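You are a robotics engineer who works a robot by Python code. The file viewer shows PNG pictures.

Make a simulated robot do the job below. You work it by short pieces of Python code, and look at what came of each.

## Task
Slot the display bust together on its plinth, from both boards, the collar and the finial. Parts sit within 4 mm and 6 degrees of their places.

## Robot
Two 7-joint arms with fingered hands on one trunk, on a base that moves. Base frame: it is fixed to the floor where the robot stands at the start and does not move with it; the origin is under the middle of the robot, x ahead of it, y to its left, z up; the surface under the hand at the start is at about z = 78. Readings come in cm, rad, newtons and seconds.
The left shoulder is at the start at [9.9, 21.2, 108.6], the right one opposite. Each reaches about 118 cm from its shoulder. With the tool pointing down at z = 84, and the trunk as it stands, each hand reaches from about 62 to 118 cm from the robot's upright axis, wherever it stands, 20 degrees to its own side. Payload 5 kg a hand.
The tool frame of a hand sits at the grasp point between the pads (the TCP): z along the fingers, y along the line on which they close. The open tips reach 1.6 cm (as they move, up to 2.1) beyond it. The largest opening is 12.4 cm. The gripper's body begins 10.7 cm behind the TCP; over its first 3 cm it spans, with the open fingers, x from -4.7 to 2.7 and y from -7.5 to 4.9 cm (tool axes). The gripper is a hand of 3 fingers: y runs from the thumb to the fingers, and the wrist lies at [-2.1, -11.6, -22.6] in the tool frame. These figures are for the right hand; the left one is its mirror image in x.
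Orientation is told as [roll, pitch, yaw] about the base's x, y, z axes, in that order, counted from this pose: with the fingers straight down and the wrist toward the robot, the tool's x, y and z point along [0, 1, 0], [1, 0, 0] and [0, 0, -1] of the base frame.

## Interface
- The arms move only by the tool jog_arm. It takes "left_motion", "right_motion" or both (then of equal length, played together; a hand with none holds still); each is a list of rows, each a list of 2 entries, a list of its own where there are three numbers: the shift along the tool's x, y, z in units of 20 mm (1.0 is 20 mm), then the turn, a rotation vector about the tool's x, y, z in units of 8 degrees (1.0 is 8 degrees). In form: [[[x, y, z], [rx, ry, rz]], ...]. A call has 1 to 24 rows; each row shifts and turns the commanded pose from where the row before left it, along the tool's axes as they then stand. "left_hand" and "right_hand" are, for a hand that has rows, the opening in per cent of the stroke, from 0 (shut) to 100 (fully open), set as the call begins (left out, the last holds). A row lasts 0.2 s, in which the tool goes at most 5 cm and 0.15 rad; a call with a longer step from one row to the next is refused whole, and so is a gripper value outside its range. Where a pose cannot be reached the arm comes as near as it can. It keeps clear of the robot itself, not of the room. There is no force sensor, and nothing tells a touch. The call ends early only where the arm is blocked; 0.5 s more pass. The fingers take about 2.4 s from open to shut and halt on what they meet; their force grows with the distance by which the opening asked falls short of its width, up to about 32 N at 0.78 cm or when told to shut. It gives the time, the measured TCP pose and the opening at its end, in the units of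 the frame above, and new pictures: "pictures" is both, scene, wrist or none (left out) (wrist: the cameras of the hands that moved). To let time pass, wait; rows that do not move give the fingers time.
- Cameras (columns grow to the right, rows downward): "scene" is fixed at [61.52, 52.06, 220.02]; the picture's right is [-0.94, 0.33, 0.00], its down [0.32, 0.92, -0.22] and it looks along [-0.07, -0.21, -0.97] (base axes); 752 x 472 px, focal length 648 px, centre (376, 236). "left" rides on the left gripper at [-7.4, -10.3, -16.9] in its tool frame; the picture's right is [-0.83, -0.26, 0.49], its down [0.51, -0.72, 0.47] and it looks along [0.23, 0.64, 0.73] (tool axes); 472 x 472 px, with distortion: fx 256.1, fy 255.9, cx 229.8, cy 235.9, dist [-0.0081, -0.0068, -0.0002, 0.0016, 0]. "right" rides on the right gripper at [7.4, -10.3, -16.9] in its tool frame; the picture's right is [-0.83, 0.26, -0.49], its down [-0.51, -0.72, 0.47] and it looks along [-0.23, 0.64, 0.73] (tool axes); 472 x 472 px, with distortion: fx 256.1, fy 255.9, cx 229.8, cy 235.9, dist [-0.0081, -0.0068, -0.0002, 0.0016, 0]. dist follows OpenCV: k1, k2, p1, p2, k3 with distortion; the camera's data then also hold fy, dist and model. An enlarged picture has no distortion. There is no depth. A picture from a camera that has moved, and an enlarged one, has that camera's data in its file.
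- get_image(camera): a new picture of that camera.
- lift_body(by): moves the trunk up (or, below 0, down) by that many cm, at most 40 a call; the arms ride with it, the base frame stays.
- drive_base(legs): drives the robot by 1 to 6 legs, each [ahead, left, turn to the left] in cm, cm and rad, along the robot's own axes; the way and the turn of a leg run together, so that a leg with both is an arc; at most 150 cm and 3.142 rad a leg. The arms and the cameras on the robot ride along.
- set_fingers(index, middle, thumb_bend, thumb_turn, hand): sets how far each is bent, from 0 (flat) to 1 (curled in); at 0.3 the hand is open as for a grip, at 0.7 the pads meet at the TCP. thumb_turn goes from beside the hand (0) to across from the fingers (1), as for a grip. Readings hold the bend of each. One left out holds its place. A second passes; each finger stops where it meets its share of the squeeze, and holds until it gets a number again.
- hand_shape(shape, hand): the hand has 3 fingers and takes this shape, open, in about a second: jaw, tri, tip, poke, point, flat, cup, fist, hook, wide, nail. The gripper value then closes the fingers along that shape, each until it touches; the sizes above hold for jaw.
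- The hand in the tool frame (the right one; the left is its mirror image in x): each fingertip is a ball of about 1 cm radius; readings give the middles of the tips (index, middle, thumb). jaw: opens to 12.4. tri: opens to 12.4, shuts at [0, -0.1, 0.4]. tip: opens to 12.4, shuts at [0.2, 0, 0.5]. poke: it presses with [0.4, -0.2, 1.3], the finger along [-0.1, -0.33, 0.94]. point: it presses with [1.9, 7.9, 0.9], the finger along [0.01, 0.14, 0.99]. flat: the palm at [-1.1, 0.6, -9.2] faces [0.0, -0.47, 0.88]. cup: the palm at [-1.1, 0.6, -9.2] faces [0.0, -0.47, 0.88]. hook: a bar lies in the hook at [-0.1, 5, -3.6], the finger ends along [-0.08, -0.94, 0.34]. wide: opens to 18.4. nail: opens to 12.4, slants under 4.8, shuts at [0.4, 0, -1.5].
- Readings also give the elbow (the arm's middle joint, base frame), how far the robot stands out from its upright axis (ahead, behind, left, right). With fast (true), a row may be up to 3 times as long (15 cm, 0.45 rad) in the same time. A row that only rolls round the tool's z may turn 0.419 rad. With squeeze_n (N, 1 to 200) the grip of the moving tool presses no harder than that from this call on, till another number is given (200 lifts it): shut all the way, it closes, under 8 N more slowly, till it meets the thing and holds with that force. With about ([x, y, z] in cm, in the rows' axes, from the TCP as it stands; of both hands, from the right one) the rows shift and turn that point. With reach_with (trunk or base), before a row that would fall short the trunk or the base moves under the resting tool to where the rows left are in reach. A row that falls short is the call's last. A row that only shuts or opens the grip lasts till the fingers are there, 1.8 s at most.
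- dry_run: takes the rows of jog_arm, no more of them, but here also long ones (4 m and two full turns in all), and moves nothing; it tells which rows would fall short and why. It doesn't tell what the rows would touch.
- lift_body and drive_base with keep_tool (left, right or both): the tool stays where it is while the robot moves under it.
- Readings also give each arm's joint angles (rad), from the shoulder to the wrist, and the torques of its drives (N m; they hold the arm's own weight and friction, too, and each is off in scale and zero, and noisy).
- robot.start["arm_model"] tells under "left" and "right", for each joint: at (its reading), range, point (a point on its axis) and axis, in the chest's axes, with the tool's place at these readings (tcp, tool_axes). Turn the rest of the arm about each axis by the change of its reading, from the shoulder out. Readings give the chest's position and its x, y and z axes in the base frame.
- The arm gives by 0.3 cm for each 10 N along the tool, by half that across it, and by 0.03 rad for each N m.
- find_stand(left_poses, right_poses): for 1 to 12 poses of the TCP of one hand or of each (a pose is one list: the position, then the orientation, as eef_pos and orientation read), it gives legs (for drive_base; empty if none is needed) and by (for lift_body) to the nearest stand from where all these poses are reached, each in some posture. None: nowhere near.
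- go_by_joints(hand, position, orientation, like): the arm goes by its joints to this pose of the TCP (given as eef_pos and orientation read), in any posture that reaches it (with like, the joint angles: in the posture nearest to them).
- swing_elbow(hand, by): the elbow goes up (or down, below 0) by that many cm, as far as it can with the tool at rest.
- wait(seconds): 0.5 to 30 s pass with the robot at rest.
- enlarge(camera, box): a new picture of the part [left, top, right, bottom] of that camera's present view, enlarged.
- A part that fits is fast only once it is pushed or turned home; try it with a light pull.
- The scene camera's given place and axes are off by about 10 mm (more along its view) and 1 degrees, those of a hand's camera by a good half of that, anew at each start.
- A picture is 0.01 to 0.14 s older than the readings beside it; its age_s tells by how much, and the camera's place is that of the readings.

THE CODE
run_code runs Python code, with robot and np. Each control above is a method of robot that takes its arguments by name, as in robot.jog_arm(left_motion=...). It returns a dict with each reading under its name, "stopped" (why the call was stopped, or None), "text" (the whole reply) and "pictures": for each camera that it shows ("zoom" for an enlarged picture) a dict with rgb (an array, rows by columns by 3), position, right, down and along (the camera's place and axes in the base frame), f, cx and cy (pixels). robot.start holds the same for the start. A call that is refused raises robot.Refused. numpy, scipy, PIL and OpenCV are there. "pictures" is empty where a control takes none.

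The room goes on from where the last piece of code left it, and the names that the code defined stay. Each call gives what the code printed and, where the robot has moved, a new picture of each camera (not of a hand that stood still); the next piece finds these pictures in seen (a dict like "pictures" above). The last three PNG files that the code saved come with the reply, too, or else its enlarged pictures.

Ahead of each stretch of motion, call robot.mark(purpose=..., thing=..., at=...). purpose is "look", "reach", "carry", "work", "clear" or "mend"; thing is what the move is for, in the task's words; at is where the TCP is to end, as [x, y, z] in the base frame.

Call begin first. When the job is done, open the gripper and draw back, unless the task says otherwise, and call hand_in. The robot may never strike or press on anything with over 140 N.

Request:
begin()

```text
The code runs in /workdir/runs/start0.
time_s: 0.0
left_eef_pos: [54.17, 43.92, 106.49]
left_orientation: [0.001, 0.0, -0.001]
left_finger_gap: 12.37
left_shape: jaw
left_bend: [0.3, 0.3, 0.3, 0.97]
left_fingertips: [[-0.9, 7.14, 0.35], [1.6, 7.18, 0.5], [-0.02, -7.21, 0.22]]
left_joint angles: [0.698, 1.45, 0.555, 2.258, 1.477, -1.614, 0.621]
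left_joint torques: [9.57, 34.88, 14.4, -4.31, -0.61, 1.1, 0.33]
left_elbow: [13.56, 69.06, 105.02]
right_eef_pos: [69.21, -3.42, 105.53]
right_orientation: [-0.001, 0.0, 0.001]
right_finger_gap: 12.37
right_shape: jaw
right_bend: [0.3, 0.3, 0.3, 0.97]
right_fingertips: [[0.93, 7.12, 0.44], [-1.69, 7.16, 0.53], [0.07, -7.16, 0.28]]
right_joint angles: [2.023, 0.506, -0.899, 2.053, 0.981, -2.011, 1.164]
right_joint torques: [37.67, 0.55, 13.95, -3.91, -1.39, 0.6, 0.0]
right_elbow: [52.91, -41.9, 103.19]
trunk travel left (down, up): [-27.5, 28.8]
robot x, y, heading: [-0.01, -0.05, -0.003]
stands out: [78.8, 29.7, 77.4, 51.0]
chest position: [8.37, -0.03, 109.73]
chest axes: [[0.8074, 0.0, -0.59], [0.0, 1.0, 0.0], [0.59, 0.0, 0.8074]]
at 0 s; pictures: scene, right, left
```

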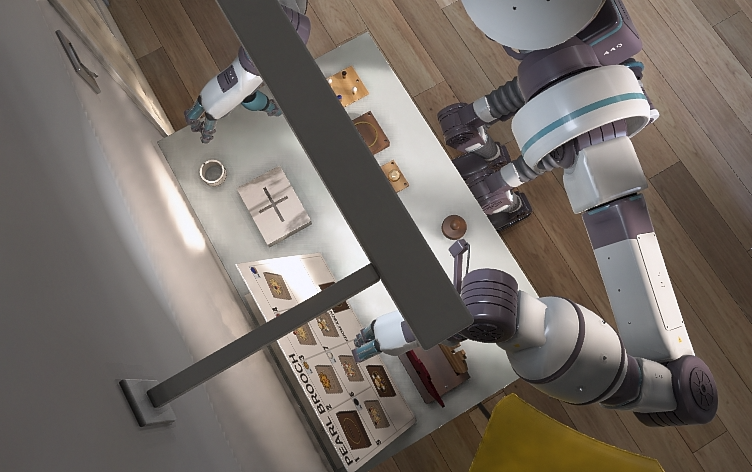

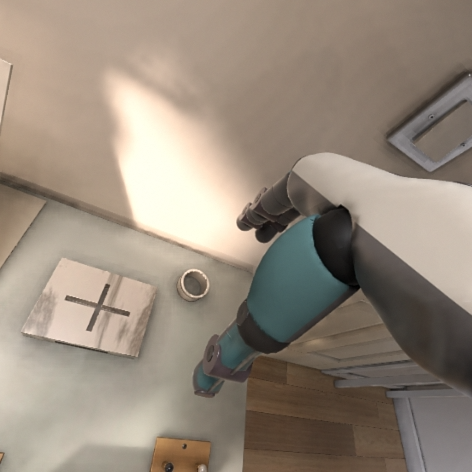

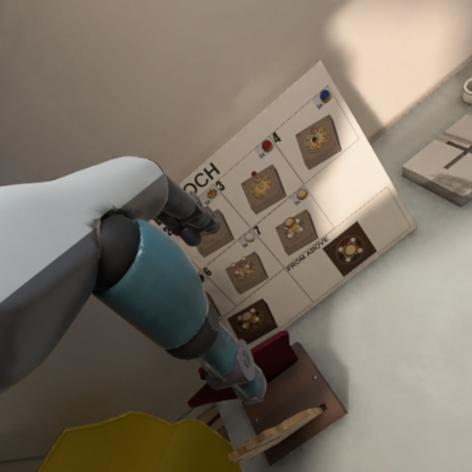

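```python
print(robot.start.keys())
for k,v in robot.start['pictures'].items():
    print(k,{a:(b if a!='rgb' else b.shape) for a,b in v.items()})
print(robot.start['arm_model'])
from PIL import Image
Z={}
def zoom(cam,box,name=None):
    r=robot.enlarge(camera=cam,box=box)
    p=r['pictures']['zoom']
    if name: Image.fromarray(p['rgb']).save(name+'.png'); Z[name]=p
    return p
p=zoom('scene',[180,130,330,260],'z1')
print({a:(b if a!='rgb' else b.shape) for a,b in p.items()})
p=zoom('scene',[370,300,500,430],'z2')
p=zoom('scene',[300,50,490,260],'z3')
```

```text
dict_keys(['stopped', 'text', 'time_s', 'left_eef_pos', 'left_orientation', 'left_finger_gap', 'left_shape', 'left_bend', 'left_fingertips', 'left_joint angles', 'left_joint torques', 'left_elbow', 'right_eef_pos', 'right_orientation', 'right_finger_gap', 'right_shape', 'right_bend', 'right_fingertips', 'right_joint angles', 'right_joint torques', 'right_elbow', 'trunk travel left (down, up)', 'robot x, y, heading', 'stands out', 'chest position', 'chest axes', 'pictures', 'arm_model'])
scene {'position': array([ 61.52,  52.06, 220.02]), 'right': array([-0.945,  0.327,  0.   ]), 'down': array([ 0.3186,  0.9208, -0.2249]), 'along': array([-0.0735, -0.2126, -0.9744]), 'f': 648.4, 'cx': 376.0, 'cy': 236.0, 'age_s': 0.137, 'rgb': (472, 752, 3)}
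right {'position': array([ 58.93,   3.95, 122.43]), 'right': array([ 0.2601, -0.8311,  0.4915]), 'down': array([-0.7234, -0.5049, -0.4709]), 'along': array([ 0.6396, -0.2331, -0.7326]), 'f': 256.1, 'cx': 229.8, 'cy': 235.9, 'fy': 255.9, 'dist': array([-0.0081, -0.0068, -0.0002,  0.0016,  0.    ]), 'model': 'radial', 'age_s': 0.139, 'rgb': (472, 472, 3)}
left {'position': array([ 43.83,  36.57, 123.56]), 'right': array([-0.2604, -0.8302, -0.4929]), 'down': array([-0.7213,  0.5067, -0.4722]), 'along': array([ 0.6418,  0.2326, -0.7307]), 'f': 256.1, 'cx': 229.8, 'cy': 235.9, 'fy': 255.9, 'dist': array([-0.0081, -0.0068, -0.0002,  0.0016,  0.    ]), 'model': 'radial', 'age_s': 0.132, 'rgb': (472, 472, 3)}
{'left': {'at': [0.69848, 1.45124, 0.55536, 2.25881, 1.4769, -1.61408, 0.62186], 'range': [[-1.15192, 2.96706], [-0.40143, 2.56563], [-2.56563, 2.56563], [0.03491, 2.51327], [-2.86234, 2.86234], [-2.00713, 2.00713], [-3.00197, 3.00197]], 'point': [[2.0, 12.79, 0.0], [2.0, 21.17, 0.0], [3.1, 35.42, -1.31], [6.8, 68.9, -0.97], [10.47, 63.57, 12.1], [16.29, 46.1, 35.81], [21.56, 46.1, 34.22]], 'axis': [[0.0, -1.0, 0.0], [0.7659, 0.0, 0.643], [-0.0767, -0.9929, 0.0914], [0.9463, -0.1014, -0.3071], [-0.1939, 0.5819, -0.7898], [-0.1689, -0.8129, -0.5574], [-0.9571, 0.0001, 0.2898]], 'slides': [False, False, False, False, False, False, False], 'tcp': [38.95, 43.96, 24.44], 'tool_axes': [[0.0001, 1.0, -0.0001], [0.8075, 0.0, 0.5899], [0.5899, -0.0001, -0.8075]]}, 'right': {'at': [2.02249, 0.50562, -0.89954, 2.05251, 0.98175, -2.0101, 1.16466], 'range': [[-1.15192, 2.96706], [-0.40143, 2.56563], [-2.56563, 2.56563], [0.03491, 2.51327], [-2.86234, 2.86234], [-2.00713, 2.00713], [-3.00197, 3.00197]], 'point': [[2.0, -12.8, 0.0], [2.0, -21.17, 0.0], [13.3, -28.13, 5.48], [39.91, -41.89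, 20.87], [38.25, -30.54, 29.88], [29.15, -5.57, 43.86], [34.42, -5.57, 42.27]], 'axis': [[0.0, -1.0, 0.0], [0.4365, 0.0, -0.8997], [0.7871, -0.4844, 0.3819], [-0.6129, -0.5442, 0.573], [-0.3028, 0.8315, 0.4658], [0.2663, -0.3954, 0.8791], [0.957, -0.0004, -0.2901]], 'slides': [False, False, False, False, False, False, False], 'tcp': [51.8, -3.44, 32.48], 'tool_axes': [[0.0005, 1.0, 0.0002], [0.8076, -0.0005, 0.5897], [0.5897, -0.0001, -0.8076]]}}
{'position': array([ 61.52,  52.06, 220.02]), 'right': array([-0.945,  0.327,  0.   ]), 'down': array([ 0.3186,  0.9208, -0.2249]), 'along': array([-0.0735, -0.2126, -0.9744]), 'f': 2354.2, 'cx': 815.3, 'cy': 384.9, 'age_s': 0.137, 'rgb': (472, 752, 3)}
at 0 s; pictures: z1.png, z2.png, z3.png
```

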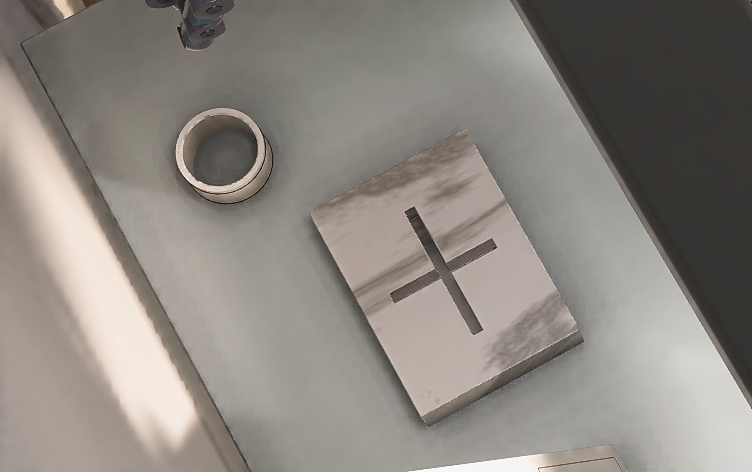

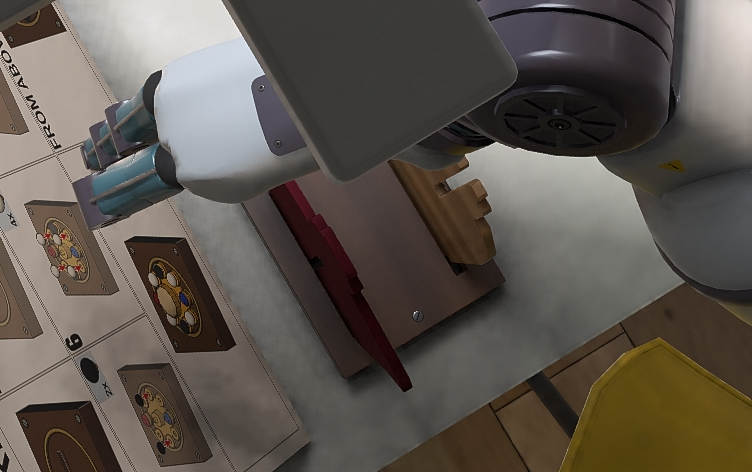

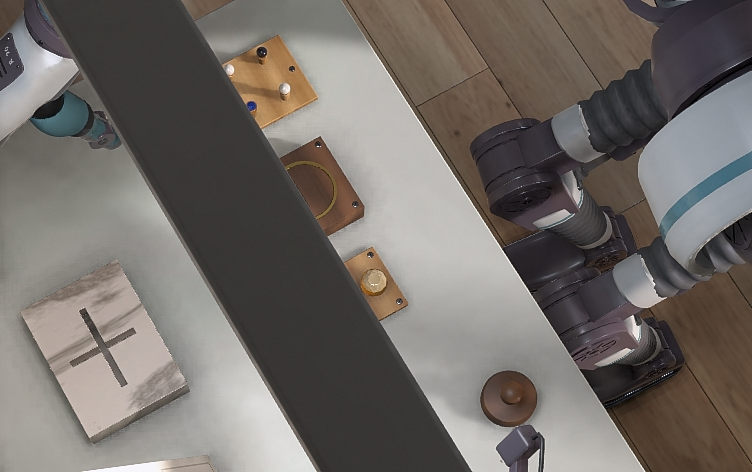

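```python
p=zoom('left',[170,310,370,472],'z4')
p=zoom('right',[10,235,230,375],'z5')
p=zoom('scene',[425,200,485,260],'z6')
```

```text
at 0 s; pictures: z4.png, z5.png, z6.png
```

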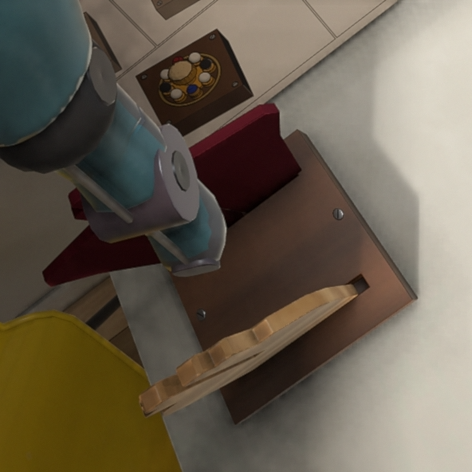

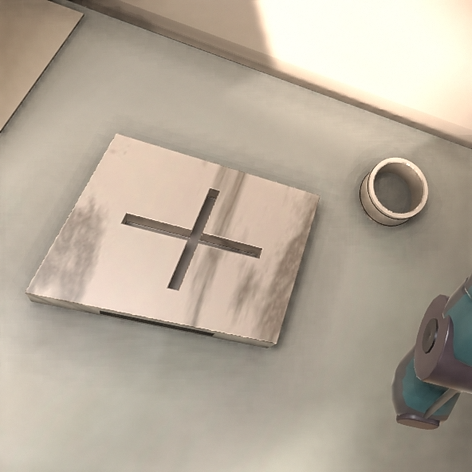

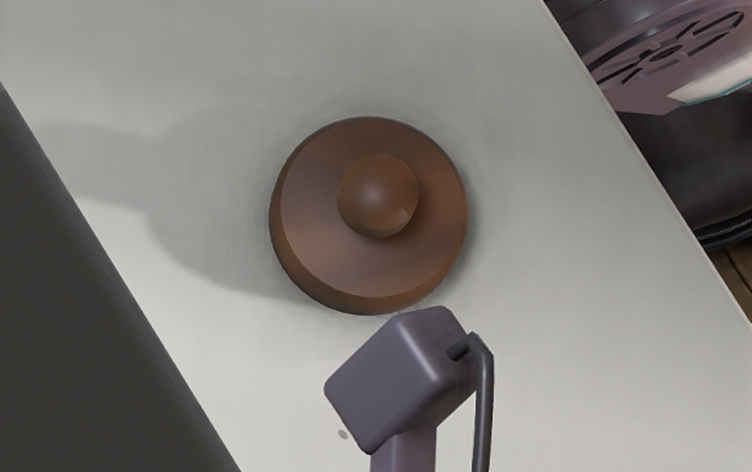

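```python
import cv2
from scipy.spatial.transform import Rotation as Rot
from scipy.optimize import least_squares
np.set_printoptions(precision=2,suppress=True,linewidth=160)
def ray(p,u,v):
    fx=p['f'];fy=p.get('fy',fx)
    if 'dist' in p and p['dist'] is not None:
        K=np.array([[fx,0,p['cx']],[0,fy,p['cy']],[0,0,1]])
        x,y=cv2.undistortPoints(np.array([[[u,v]]],float),K,np.array(p['dist'],float))[0,0]
    else: x=(u-p['cx'])/fx;y=(v-p['cy'])/fy
    d=np.array(p['right'])*x+np.array(p['down'])*y+np.array(p['along'])
    return np.array(p['position'],float),d/np.linalg.norm(d)
def onz(p,u,v,z):
    o,d=ray(p,u,v);return o+d*(z-o[2])/d[2]
def onplane(p,u,v,P,n):
    o,d=ray(p,u,v);n=np.array(n,float);return o+d*((np.array(P)-o)@n)/(d@n)
def proj(p,X):
    X=np.atleast_2d(np.array(X,float))-np.array(p['position'])
    x=X@p['right']/(X@p['along']);y=X@p['down']/(X@p['along'])
    if 'dist' in p and p['dist'] is not None:
        k1,k2,p1,p2,k3=p['dist'];r2=x*x+y*y;s=1+k1*r2+k2*r2*r2+k3*r2**3
        x,y=x*s+2*p1*x*y+p2*(r2+2*x*x),y*s+p1*(r2+2*y*y)+2*p2*x*y
    return np.c_[x*p['f']+p['cx'],y*p.get('fy',p['f'])+p['cy']]
def tri(*obs):
    A=np.zeros((3,3));b=np.zeros(3);L=[]
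    for p,u,v in obs:
        o,d=ray(p,u,v);M=np.eye(3)-np.outer(d,d);A+=M;b+=M@o;L.append((o,M))
    X=np.linalg.solve(A,b)
    return X,np.array([np.linalg.norm(M@(X-o)) for o,M in L])
S0=robot.start['pictures']
for k in Z: print(k,{a:(b if a!='rgb' else b.shape) for a,b in Z[k].items() if a in('f','cx','cy','position','along','right')})
z1,z5=Z['z1'],Z['z5']
pairs={'c1':((310,211),(319,196)),'c2':((467,130),(276,343)),'c3':((581,330),(26,292)),'c4':((424,418),(116,133)),
'eA':((409,209),(261,254)),'eB':((477,334),(123,218)),'eC':((391,298),(215,189)),'eD':((495,243),(173,290)),'collar':((220,150),(398,188))}
for k,(a,b) in pairs.items(): print(k,tri((z1,*a),(z5,*b)))
z2,z4=Z['z2'],Z['z4']
print('rack screw',tri((z2,418,316),(z4,201,315)))
print('rack corner',tri((z2,505,279),(z4,238,421)))
print('red tip',tri((z2,408,390),(z4,46,280)))
print('finial',onz(Z['z6'],365,222,78),onz(Z['z6'],378,195,84))
```

```text
z1 {'position': array([ 61.52,  52.06, 220.02]), 'right': array([-0.94,  0.33,  0.  ]), 'along': array([-0.07, -0.21, -0.97]), 'f': 2354.2, 'cx': 815.3, 'cy': 384.9}
z2 {'position': array([ 61.52,  52.06, 220.02]), 'right': array([-0.94,  0.33,  0.  ]), 'along': array([-0.07, -0.21, -0.97]), 'f': 2354.2, 'cx': 161.8, 'cy': -232.4}
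z3 {'position': array([ 61.52,  52.06, 220.02]), 'right': array([-0.94,  0.33,  0.  ]), 'along': array([-0.07, -0.21, -0.97]), 'f': 1457.4, 'cx': 333.3, 'cy': 418.1}
z4 {'position': array([ 43.83,  36.57, 123.56]), 'right': array([-0.26, -0.83, -0.49]), 'along': array([ 0.64,  0.23, -0.73]), 'f': 594.6, 'cx': 141.7, 'cy': -116.6}
z5 {'position': array([ 58.93,   3.95, 122.43]), 'right': array([ 0.26, -0.83,  0.49]), 'along': array([ 0.64, -0.23, -0.73]), 'f': 537.5, 'cx': 471.5, 'cy': 87.8}
z6 {'position': array([ 61.52,  52.06, 220.02]), 'right': array([-0.94,  0.33,  0.  ]), 'along': array([-0.07, -0.21, -0.97]), 'f': 5100.8, 'cx': -245.5, 'cy': 283.2}
c1 (array([77.45, -0.09, 78.89]), array([0.54, 0.54]))
c2 (array([66.7 , -2.71, 76.48]), array([0.45, 0.45]))
c3 (array([63.7 , 12.91, 77.92]), array([0.27, 0.27]))
c4 (array([74.68, 15.08, 78.7 ]), array([0.49, 0.49]))
eA (array([71.65,  1.56, 77.76]), array([0.45, 0.45]))
eB (array([69.89, 11.03, 78.14]), array([0.29, 0.29]))
eC (array([74.33,  7.03, 78.51]), array([0.43, 0.43]))
eD (array([67.13,  5.53, 77.42]), array([0.31, 0.31]))
collar (array([81.59, -5.95, 78.9 ]), array([0.61, 0.61]))
rack screw (array([47.49, 57.21, 78.82]), array([0.02, 0.02]))
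rack corner (array([41.88, 56.91, 78.33]), array([0.03, 0.03]))
red tip (array([50.58, 60.15, 91.23]), array([0.03, 0.03]))
finial [33.69 25.09 78.  ] [34.26 25.63 84.  ]
at 0 s; pictures: none, as the robot has not moved
```

```python
sc=S0['scene']
for n,uv in dict(tblfarR=(158,140),tblnearR=(368,31),tblfar2=(345,470),tblnearL=(520,378),tblL2=(415,445),posterA=(322,254),posterB=(415,423),posterC=(352,471)).items():
    print(n,onz(sc,*uv,78))
a=onz(sc,158,140,78);b=onz(sc,330,470,78);d=(b-a)/np.linalg.norm(b-a);n=np.cross(d,[0,0,1]);print(d,n)
br=onplane(sc,150,402,a,n);print('bracket',br)
for uv in [(378,272),(425,347),(473,322),(218,0),(275,0)]: print(uv,onz(sc,*uv,br[2]))
p=zoom('scene',[400,335,480,415],'z7')
p=zoom('left',[180,325,300,445],'z8')
p=zoom('left',[220,375,340,472],'z9')
```

```text
tblfarR [ 91.26 -17.19  78.  ]
tblnearR [ 35.96 -27.77  78.  ]
tblfar2 [73.18 66.06 78.  ]
tblnearL [31.89 60.62 78.  ]
tblL2 [57.77 66.15 78.  ]
posterA [63.55 21.03 78.  ]
posterB [56.26 61.99 78.  ]
posterC [71.87 66.72 78.  ]
[-0.18  0.98  0.  ] [ 0.98  0.18 -0.  ]
bracket [ 79.4   47.25 165.35]
(378, 272) [ 58.27  43.17 165.35]
(425, 347) [ 56.64  50.43 165.35]
(473, 322) [ 52.12  49.8  165.35]
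(218, 0) [ 64.02  13.63 165.35]
(275, 0) [ 58.93  15.39 165.35]
at 0 s; pictures: z7.png, z8.png, z9.png
```

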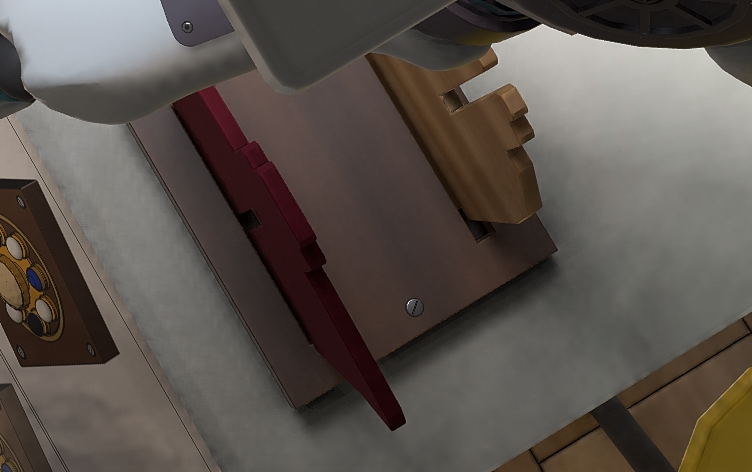

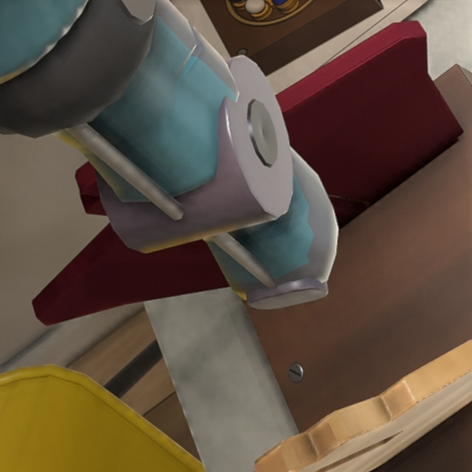

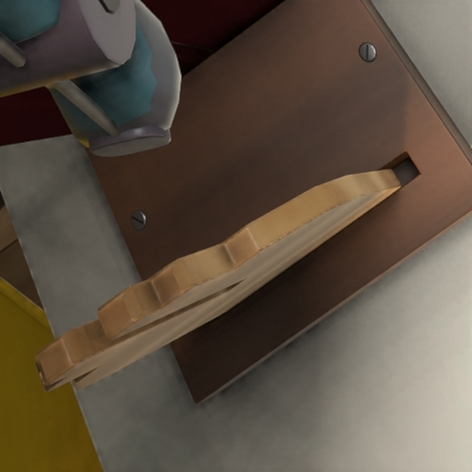

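```python
z7,z8,z9=Z['z7'],Z['z8'],Z['z9']
print('screw',tri((z7,414,307),(z9,138,219)))
print('screw2',onz(z9,367,52,78.8))
print('corner near+y',tri((z7,557,249),(z9,198,403)))
for n,(p,u,v) in dict(wslot1=(z7,475,240),wslot1b=(z7,495,230),wslot2=(z9,406,152),wslot2b=(z9,420,174),rcfar=(z7,297,408),rcnear=(z7,557,249),rc3=(z4,416,297),rc4=(z4,298,131),red1=(z4,300,172),red2=(z7,308,345)).items():
    print(n,onz(p,u,v,78.8))
print('wood top +y', tri((z7,512,85),(z9,105,307)))
print('wood top +y2', tri((z7,527,108),(z9,38,362)))
print('red tip',tri((z7,397,430),(z8,45,324)))
```

```text
screw (array([47.53, 57.19, 78.9 ]), array([0.03, 0.03]))
screw2 [49.83 45.89 78.8 ]
corner near+y (array([41.83, 57.  , 78.44]), array([0.03, 0.03]))
wslot1 [44.59 55.72 78.8 ]
wslot1b [43.79 55.62 78.8 ]
wslot2 [46.47 46.06 78.8 ]
wslot2b [45.72 45.91 78.8 ]
rcfar [52.68 59.13 78.8 ]
rcnear [41.91 56.98 78.8 ]
rc3 [44.52 43.6  78.8 ]
rc4 [55.39 46.11 78.8 ]
red1 [52.95 47.13 78.8 ]
red2 [51.56 57.21 78.8 ]
wood top +y (array([44.29, 50.97, 95.94]), array([0.5, 0.5]))
wood top +y2 (array([44.03, 51.92, 97.7 ]), array([0.16, 0.16]))
red tip (array([50.48, 60.3 , 90.62]), array([0.1, 0.1]))
at 0 s; pictures: none, as the robot has not moved
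```

```python
from PIL import ImageDraw
def rectify(p,P0,ex,ey,xr,yr,s=30):
    xs=np.arange(xr[0],xr[1],1/s);ys=np.arange(yr[1],yr[0],-1/s)
    X,Y=np.meshgrid(xs,ys)
    P=np.array(P0)+X.reshape(-1,1)*np.array(ex)+Y.reshape(-1,1)*np.array(ey)
    uv=proj(p,P).astype(np.float32)
    im=cv2.remap(p['rgb'],uv[:,0].reshape(X.shape),uv[:,1].reshape(X.shape),cv2.INTER_CUBIC)
    return im
def grid(im,xr,yr,s=30,step=1,gam=0.7,lab=2):
    im=(255*(im/255.)**gam).astype(np.uint8)
    I=Image.fromarray(im);d=ImageDraw.Draw(I,'RGBA')
    for x in np.arange(np.ceil(xr[0]),xr[1],step):
        u=(x-xr[0])*s;d.line([(u,0),(u,I.height)],fill=(0,255,255,60))
        if x%lab==0:d.text((u+2,2),'%g'%x,fill=(255,255,0))
    for y in np.arange(np.ceil(yr[0]),yr[1],step):
        v=(yr[1]-y)*s;d.line([(0,v),(I.width,v)],fill=(0,255,255,60))
        if y%lab==0:d.text((2,v+2),'%g'%y,fill=(255,255,0))
    return np.array(I)
a=np.deg2rad(11.3);ea=np.array([-np.sin(a),np.cos(a),0]);en=np.array([np.cos(a),np.sin(a),0]);ez=np.array([0,0,1.])
Wc=np.array([45.14,50.83,0]);Rc=Wc+en*7.05
xr=(-11,11);yr=(77,101)
ims=[grid(rectify(z7,Wc+en*0.35,ea,ez,xr,yr),xr,yr),grid(rectify(z4,Wc-en*0.35,ea,ez,xr,yr),xr,yr)]
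Image.fromarray(np.hstack(ims)).save('a.png')
ims=[grid(rectify(z7,Rc+en*0.35,ea,ez,xr,yr),xr,yr),grid(rectify(z4,Rc-en*0.35,ea,ez,xr,yr),xr,yr)]
Image.fromarray(np.hstack(ims)).save('b.png')
print((np.array([52.95,47.13,0])-Wc)@en,(np.array([51.56,57.21,0])-Wc)@en)
```

```text
6.9335997495517345 7.545682508136521
at 0 s; pictures: a.png, b.png
```

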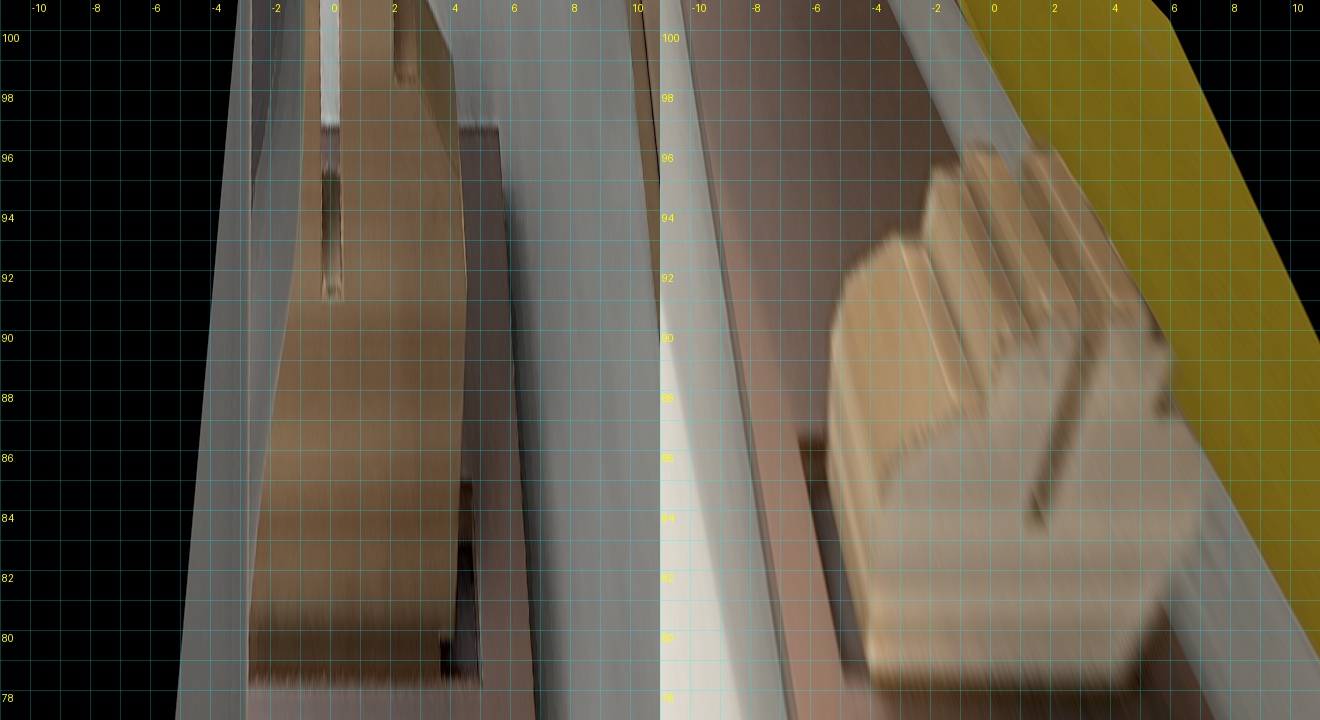

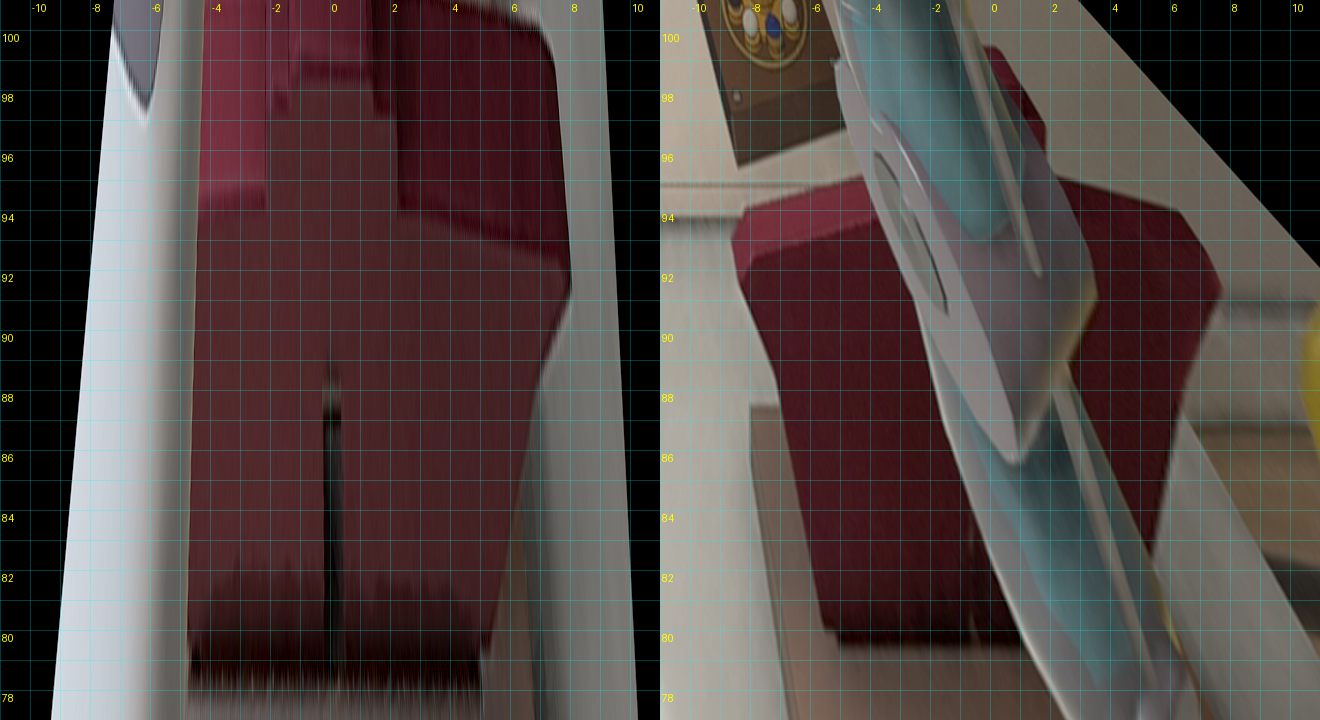

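```python
p=zoom('right',[55,270,140,355],'p1')
p=zoom('right',[15,290,135,410],'p2')
p=zoom('right',[155,245,235,325],'p3')
```

```text
at 0 s; pictures: p1.png, p2.png, p3.png
```

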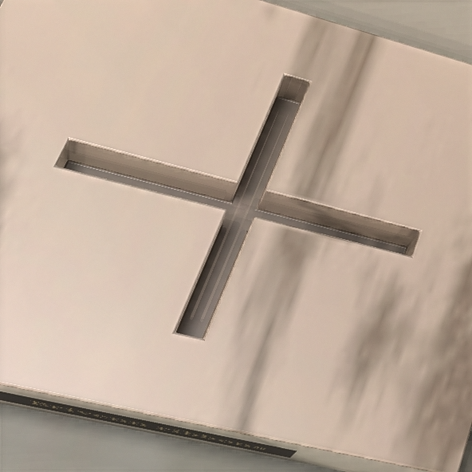

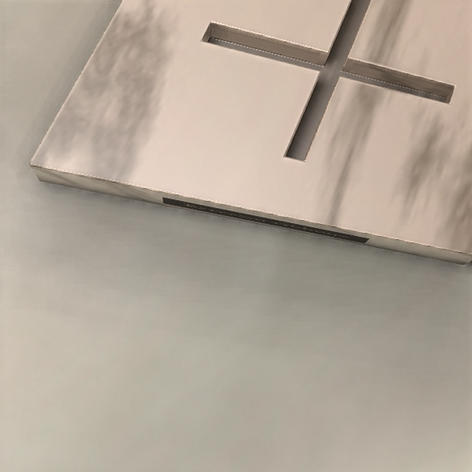

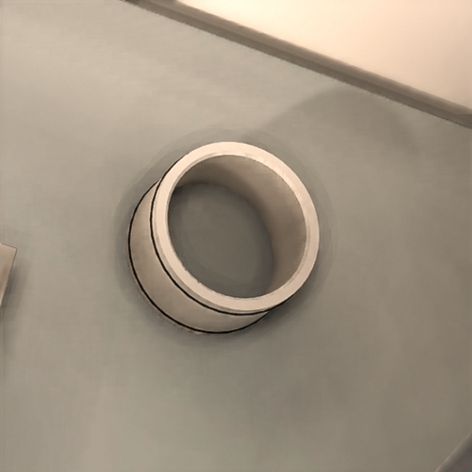

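```python
p=zoom('scene',[212,165,337,245],'p4')
p=zoom('scene',[150,135,275,214],'p5')
p=zoom('left',[392,80,472,160],'p6')
```

```text
at 0 s; pictures: p4.png, p5.png, p6.png
```

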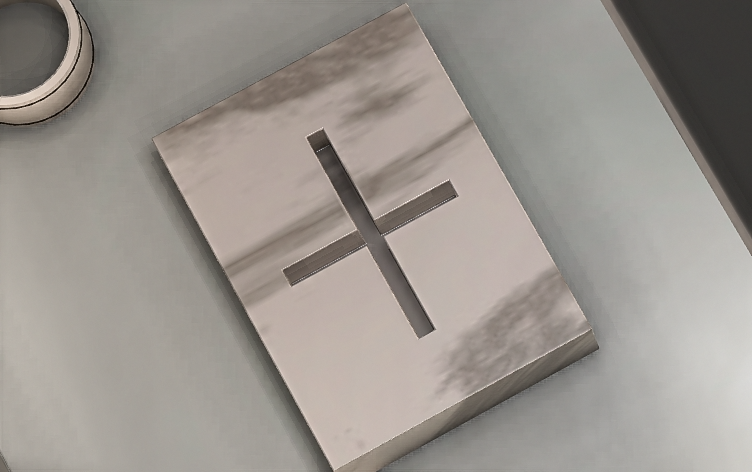

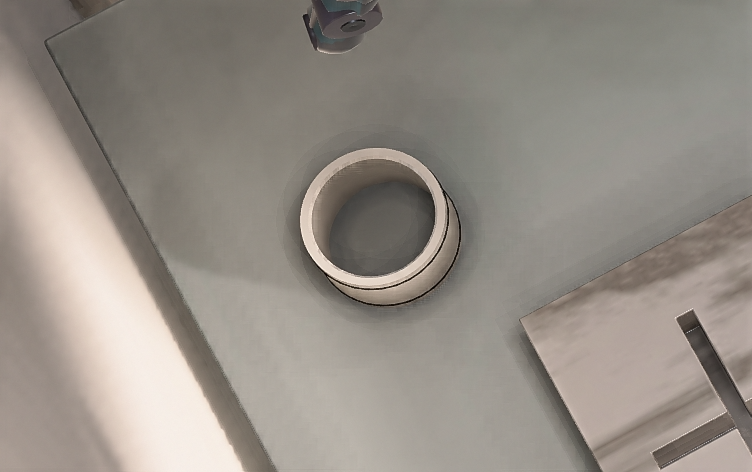

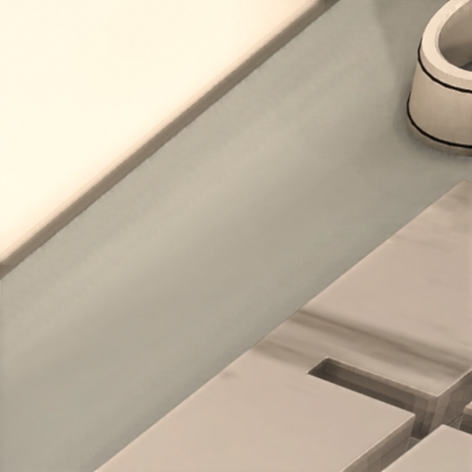

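```python
p=zoom('scene',[225,225,350,304],'q1')
p=zoom('left',[280,40,440,250],'q2')
p=zoom('right',[0,40,180,220],'q3')
```

```text
at 0 s; pictures: q1.png, q2.png, q3.png
```

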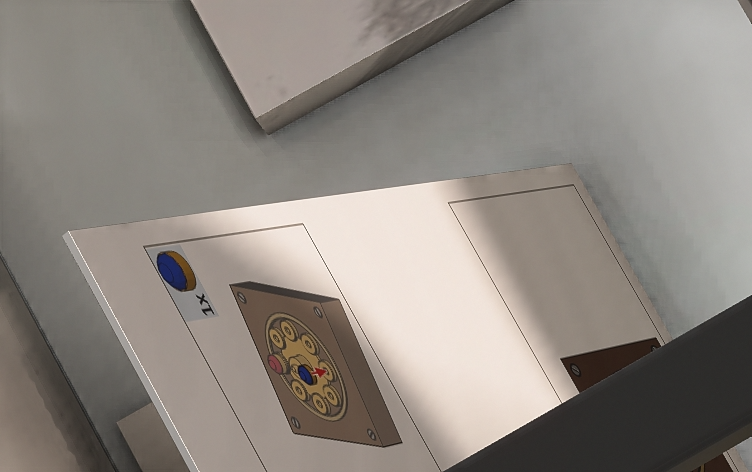

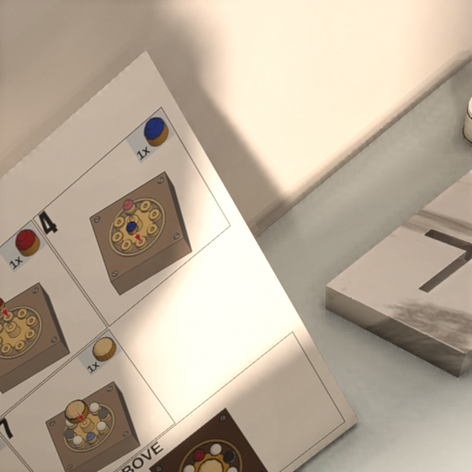

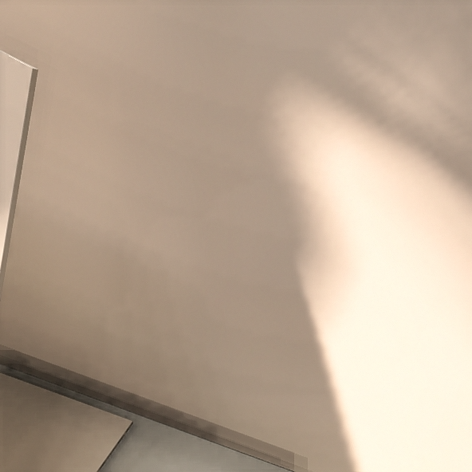

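```python
CAM={'z1':'scene','z2':'scene','z3':'scene','z4':'left','z5':'right','z6':'scene','z7':'scene','z8':'left','z9':'left','p1':'right','p2':'right','p3':'right','p4':'scene','p5':'scene','p6':'left','q1':'scene','q2':'left','q3':'right'}
def zoom(cam,box,name=None,save=True):
    r=robot.enlarge(camera=cam,box=box)
    p=r['pictures']['zoom']
    if name:
        if save: Image.fromarray(p['rgb']).save(name+'.png')
        Z[name]=p;CAM[name]=cam
    return p
def corr(p,d):
    R=np.c_[p['right'],p['down'],p['along']]
    U,_,Vt=np.linalg.svd(R);R=U@Vt
    q=dict(p);q['position']=np.array(p['position'])+R@d[:3]
    R2=R@Rot.from_rotvec(d[3:]).as_matrix()
    q['right'],q['down'],q['along']=R2.T
    return q
D={c:np.zeros(6) for c in('scene','left','right')}
def C(name): return corr(Z[name],D[CAM[name]])
OBS=[]
def add(name,**k):
    for a,uv in k.items(): OBS.append((name,a,uv))
add('p1',Lpf=(68,139),Lpn=(54,166),Lmf=(421,230),Lmn=(413,257),Sfp=(283,74),Sfm=(310,81),Snp=(173,333),Snm=(203,340))
add('p4',Lmf=(307,136),Lmn=(324,127),Lpf=(419,338),Lpn=(436,329),Sfm=(282,269),Sfp=(291,287),Snm=(449,179),Snp=(458,196),Pfm=(152,138),Pnm=(406,3),Pnp=(591,329),Bnp=(599,348))
add('p2',Pnp=(29,164),Bnp=(40,179))
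add('z5',Pfp=(116,133),Pfm=(319,196),Pnm=(276,343))
add('p6',Sfp=(306,372),Sfm=(328,357),Pfm=(466,180))
add('q1',Pfp=(255,118),Bfp=(268,134),postT=(70,231),postB=(570,164),f1=(144,246),f2=(303,224),f3=(449,202),f4=(574,185),foot=(117,421))
add('q2',Pfp=(327,285),Bfp=(325,309),Pnp=(464,352),Bnp=(459,377),postT=(147,50),postB=(357,421),f1=(163,107),f2=(230,225),f3=(293,332),f4=(345,421),Lpf=(419,289),Lpn=(429,293))
add('q3',postT=(33,68),foot=(133,420))
add('z7',scr1=(414,307),rnp=(557,249))
add('z9',scr1=(138,219),rnp=(198,403))
def plinth_pts(q):
    x,y,z,a,Ll,Ls,w,hx,hy,h=q
    ex=np.array([np.cos(a),np.sin(a),0]);ey=np.array([-np.sin(a),np.cos(a),0]);c=np.array([x,y,z])
    f=lambda i,j,k=0:c+i*ex+j*ey+np.array([0,0,k])
    return dict(Lpf=f(w/2,Ll),Lpn=f(-w/2,Ll),Lmf=f(w/2,-Ll),Lmn=f(-w/2,-Ll),Sfp=f(Ls,w/2),Sfm=f(Ls,-w/2),Snp=f(-Ls,w/2),Snm=f(-Ls,-w/2),
      Cfp=f(w/2,w/2),Cfm=f(w/2,-w/2),Cnp=f(-w/2,w/2),Cnm=f(-w/2,-w/2),
      Pfp=f(hx,hy),Pfm=f(hx,-hy),Pnp=f(-hx,hy),Pnm=f(-hx,-hy),Bfp=f(hx,hy,-h),Bfm=f(hx,-hy,-h),Bnp=f(-hx,hy,-h),Bnm=f(-hx,-hy,-h))
PQ=np.array([70.7,6.3,80,0.2,4.9,3.7,0.75,5.6,7.8,2.4])
PT={}
def BA(verbose=True,ztab=(78,1.0)):
    global PQ,D,PT,COV
    names=sorted({a for _,a,_ in OBS}-set(plinth_pts(PQ)))
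    names=[n for n in names if sum(a==n for _,a,_ in OBS)>1]
    for n in names:
        if n not in PT: PT[n]=tri(*[(C(p),*uv) for p,a,uv in OBS if a==n])[0]
    x0=np.r_[D['scene'],D['left'],D['right'],PQ,np.concatenate([PT[n] for n in names])]
    def unp(x):
        d=dict(scene=x[:6],left=x[6:12],right=x[12:18]);P=plinth_pts(x[18:28])
        P.update({n:x[28+3*i:31+3*i] for i,n in enumerate(names)});return d,P
    def res(x,det=False):
        d,P=unp(x);cs={p:corr(Z[p],d[CAM[p]]) for p in {o[0] for o in OBS}};r=[];L=[]
        for p,a,uv in OBS:
            if a not in P: continue
            e=proj(cs[p],P[a])[0]-uv;r+=list(e/1.5);L.append((p,a,e))
        if det: return L
        r+=list(d['scene']/np.r_[.7,.7,1.2,[0.012]*3])+list(d['left']/np.r_[[.35]*3,[.007]*3])+list(d['right']/np.r_[[.35]*3,[.007]*3])
        r.append((x[20]-x[27]-ztab[0])/ztab[1])
        return np.array(r)
    s=least_squares(res,x0,loss='soft_l1',f_scale=1.5,x_scale='jac')
    D,P=unp(s.x);PQ=s.x[18:28];PT={n:P[n] for n in names}
    COV=np.linalg.inv(s.jac.T@s.jac);sd=np.sqrt(np.diag(COV))
    if verbose:
        for k in D: print(k,D[k][:3],np.rad2deg(D[k][3:]))
        print('plinth',PQ,'deg',np.rad2deg(PQ[3]),'table',PQ[2]-PQ[9]);print('sd',sd[18:28])
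        L=res(s.x,True);print('rms',np.sqrt(np.mean([e@e for _,_,e in L])))
        for p,a,e in L:
            if np.linalg.norm(e)>3: print(p,a,e)
        print(PT)
BA()
```

```text
scene [-0.09 -0.42 -0.39] [ 0.19 -0.08  0.03]
left [0.12 0.02 0.06] [0.23 0.3  0.02]
right [-0.09 -0.14 -0.09] [ 0.02 -0.29 -0.11]
plinth [70.28  6.32 80.7   0.19  4.59  3.6   0.74  5.47  7.48  2.93] deg 10.684834670862658 table 77.76319212726054
sd [0.36 0.36 0.49 0.   0.05 0.04 0.02 0.05 0.07 0.11]
rms 0.7978378971336526
{'f1': array([ 76.86,  23.01, 101.57]), 'f2': array([72.63, 22.26, 94.18]), 'f3': array([68.22, 21.36, 86.33]), 'f4': array([63.98, 20.59, 78.97]), 'foot': array([82.74, 23.32, 78.09]), 'postB': array([63.9 , 19.63, 78.18]), 'postT': array([ 78.52,  22.49, 104.29]), 'rnp': array([41.97, 56.14, 79.57]), 'scr1': array([47.57, 56.35, 79.86])}
at 0 s; pictures: none, as the robot has not moved
```

```python
R0=np.array([[0,1,0],[1,0,0],[0,0,-1.]]).T
def Rof(o): return Rot.from_euler('xyz',o).as_matrix()@R0
def oof(R): return Rot.from_matrix(R@R0.T).as_euler('xyz')
def Ryaw(deg): return Rof([0,0,np.deg2rad(deg)])
ST=robot.start
def meas(h,st=None):
    st=st or ST
    return np.array(st[h+'_eef_pos'],float),Rof(st[h+'_orientation'])
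CMD={h:meas(h) for h in('left','right')}
def rows_from(p0,R0_,poses):
    rows=[];p,R=p0,R0_
    for p1,R1 in poses:
        rows.append([list(map(float,R.T@(p1-p)/2.0)),list(map(float,np.rad2deg(Rot.from_matrix(R.T@R1).as_rotvec())/8))]);p,R=p1,R1
    return rows
def lin(p0,Ra,p1,Rb,n):
    rv=Rot.from_matrix(Ra.T@Rb).as_rotvec()
    return [(p0+(np.array(p1)-p0)*t,Ra@Rot.from_rotvec(rv*t).as_matrix()) for t in np.arange(1,n+1)/n]
def dry(h,poses):
    r=robot.dry_run(**{h+'_motion':rows_from(*CMD[h],[(np.array(p,float),R) for p,R in poses])});return r['text']
print(dry('left',[([45,50,103],Ryaw(11)),([45,50,93],Ryaw(11)),([45,50,100],Ryaw(11)),([58,25,102],Ryaw(-35)),([70.3,6.3,100],Ryaw(-79)),([70.3,6.3,93],Ryaw(-79))]))
print(dry('left',[([45,50,100],Ryaw(11)),([58,25,102],Ryaw(55)),([70.3,6.3,100],Ryaw(101)),([70.3,6.3,93],Ryaw(101))]))
print(dry('left',[([52,52,92],Ryaw(11)),([52,52,110],Ryaw(11)),([60,25,112],Ryaw(11)),([70.3,10.3,112],Ryaw(11)),([70.3,10.3,92],Ryaw(11))]))
for yw in (0,-45,-90,45): print(yw,dry('left',[([34,25,95],Ryaw(yw)),([34,25,83],Ryaw(yw))]))
print(dry('right',[([81,-6,90],Ryaw(0)),([81,-6,80],Ryaw(0)),([81,-6,103],Ryaw(0)),([70.3,6.3,103],Ryaw(0)),([70.3,6.3,95],Ryaw(0))]))
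```

```text
every row is in reach
left fingertips at the last pose, as now bent (base frame): [[70.8, -0.8, 92.7], [73.2, -0.3, 92.6], [68.9, 13.4, 92.9]]
left hand would fall short: row 3, 4 (row 3: the arm would meet the other arm; short by 15.6 cm and 0.559 rad; the last pose is in reach with the trunk moved by 10.0 cm; with reach_with the robot looks for a place from which the rows are in reach)
left fingertips at the last pose, as now bent (base frame): [[69.8, 13.5, 92.7], [67.4, 13.0, 92.6], [71.7, -0.7, 92.9]]
every row is in reach
left fingertips at the last pose, as now bent (base frame): [[77.4, 10.8, 91.7], [77.0, 13.3, 91.6], [63.2, 9.0, 91.9]]
0 left hand would fall short: row 1, 2 (row 1: joint 4 at its end (1 is at the shoulder); short by 19.4 cm and 0.0 rad; no clear posture reaches the last pose from here; it does with the base -20.0 cm ahead and 0.0 to the left and the trunk moved by 15.0; with reach_with the robot looks for a place from which the rows are in reach)
left fingertips at the last pose, as now bent (base frame): [[41.1, 24.1, 82.7], [41.1, 26.6, 82.6], [26.8, 25.0, 82.9]]
-45 left hand would fall short: row 1, 2 (row 1: joint 4 at its end (1 is at the shoulder); short by 16.2 cm and 0.419 rad; the last pose is in reach with the trunk moved by 25.0 cm; with reach_with the robot looks for a place from which the rows are in reach)
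left fingertips at the last pose, as now bent (base frame): [[38.4, 19.3, 82.7], [40.1, 21.1, 82.6], [28.9, 30.1, 82.9]]
-90 left hand would fall short: row 1, 2 (row 1: joint 4 at its end (1 is at the shoulder); short by 7.4 cm and 0.367 rad; the last pose is in reach with the trunk moved by 15.0 cm; with reach_with the robot looks for a place from which the rows are in reach)
left fingertips at the last pose, as now bent (base frame): [[33.1, 17.9, 82.7], [35.6, 17.9, 82.6], [34.0, 32.2, 82.9]]
45 left hand would fall short: row 1, 2 (row 1: joint 4 at its end (1 is at the shoulder); short by 20.9 cm and 0.541 rad; no clear posture reaches the last pose from here; it does with the base -14.1 cm ahead and 14.1 to the left and the trunk moved by 15.0; with reach_with the robot looks for a place from which the rows are in reach)
left fingertips at the last pose, as now bent (base frame): [[39.6, 29.4, 82.7], [37.9, 31.2, 82.6], [28.9, 19.9, 82.9]]
every row is in reach
right fingertips at the last pose, as now bent (base frame): [[77.5, 7.2, 94.5], [77.6, 4.7, 94.4], [63.2, 6.3, 94.7]]
at 0 s; pictures: scene
```

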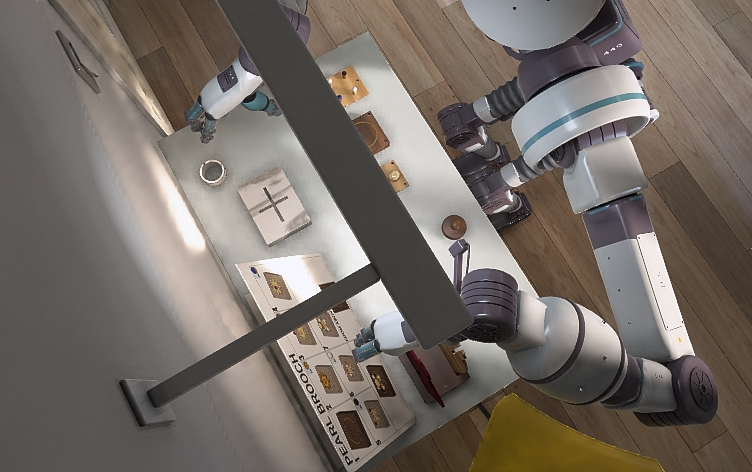

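```python
def circ_fit(obs,c0,r0,fixz=None):
    # obs: list of (name,[(u,v),...]) on a horizontal circle
    def res(x):
        z=x[2] if fixz is None else fixz
        return [np.linalg.norm(onz(C(n),u,v,z)[:2]-x[:2])-x[3] for n,L in obs for u,v in L]+[1e-4*(x[2]-c0[2])]
    s=least_squares(res,np.r_[c0,r0]);return s.x,np.abs(s.fun).max()
print('outer top',circ_fit([('p5',[(374,148),(301,219),(448,218),(375,288),(322,169),(427,169)]),('p3',[(228,142),(319,230),(243,313),(153,222)])],[81,-6,81],2.8))
print('inner top',circ_fit([('p5',[(374,160),(312,219),(436,218),(375,277)]),('p3',[(228,154),(307,230),(243,298),(167,222)])],[81,-6,81],2.3))
MOUNT={'right':(np.array([7.4,-10.3,-16.9]),),'left':(np.array([-7.4,-10.3,-16.9]),)}
for h in('left','right'):
    p,R=meas(h,robot.start);c=S0[h]
    MOUNT[h]=(R.T@(c['position']-p),R.T@np.c_[c['right'],c['down'],c['along']])
def camat(h,p,R):
    t,M=MOUNT[h];A=R@M;q=dict(S0[h]);q.pop('rgb');q['position']=np.array(p)+R@t;q['right'],q['down'],q['along']=A.T;return q
pc=PQ[:3]
for yw in (56,70,85):
  for z in (88,92,96):
    c=camat('right',[81,-5.7,z],Ryaw(yw))
    print(yw,z,c['position'],proj(c,[pc,pc+[-5,-1,0],pc+[0,0,8],pc+[0,0,17]]).round().tolist())
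  print(dry('right',[([81,-5.7,92],Ryaw(yw)),([81,-5.7,80],Ryaw(yw)),([81,-5.7,103],Ryaw(yw)),([70.3,6.3,103],Ryaw(yw)),([70.3,6.3,95],Ryaw(yw))]).split('\n')[0])
```

```text
outer top (array([81.26, -5.88, 80.25,  2.81]), np.float64(0.06070561515652839))
inner top (array([81.24, -5.85, 80.32,  2.36]), np.float64(0.05936449887604356))
56 88 [ 69.15 -10.1  104.91] [[76.0, 205.0], [10.0, 210.0], [82.0, 145.0], [95.0, 13.0]]
56 92 [ 69.15 -10.1  108.91] [[75.0, 225.0], [16.0, 232.0], [79.0, 179.0], [87.0, 85.0]]
56 96 [ 69.15 -10.1  112.91] [[73.0, 242.0], [20.0, 250.0], [76.0, 205.0], [83.0, 135.0]]
every row is in reach
70 88 [ 70.57 -12.83 104.91] [[111.0, 190.0], [54.0, 182.0], [125.0, 133.0], [154.0, 19.0]]
70 92 [ 70.57 -12.83 108.91] [[106.0, 210.0], [55.0, 205.0], [117.0, 165.0], [138.0, 80.0]]
70 96 [ 70.57 -12.83 112.91] [[102.0, 227.0], [55.0, 224.0], [111.0, 190.0], [127.0, 124.0]]
every row is in reach
85 88 [ 72.77 -15.29 104.91] [[146.0, 184.0], [100.0, 167.0], [167.0, 132.0], [207.0, 34.0]]
85 92 [ 72.77 -15.29 108.91] [[138.0, 203.0], [96.0, 189.0], [155.0, 161.0], [186.0, 85.0]]
85 96 [ 72.77 -15.29 112.91] [[132.0, 219.0], [93.0, 207.0], [146.0, 184.0], [170.0, 124.0]]
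every row is in reach
at 0 s; pictures: scene
```

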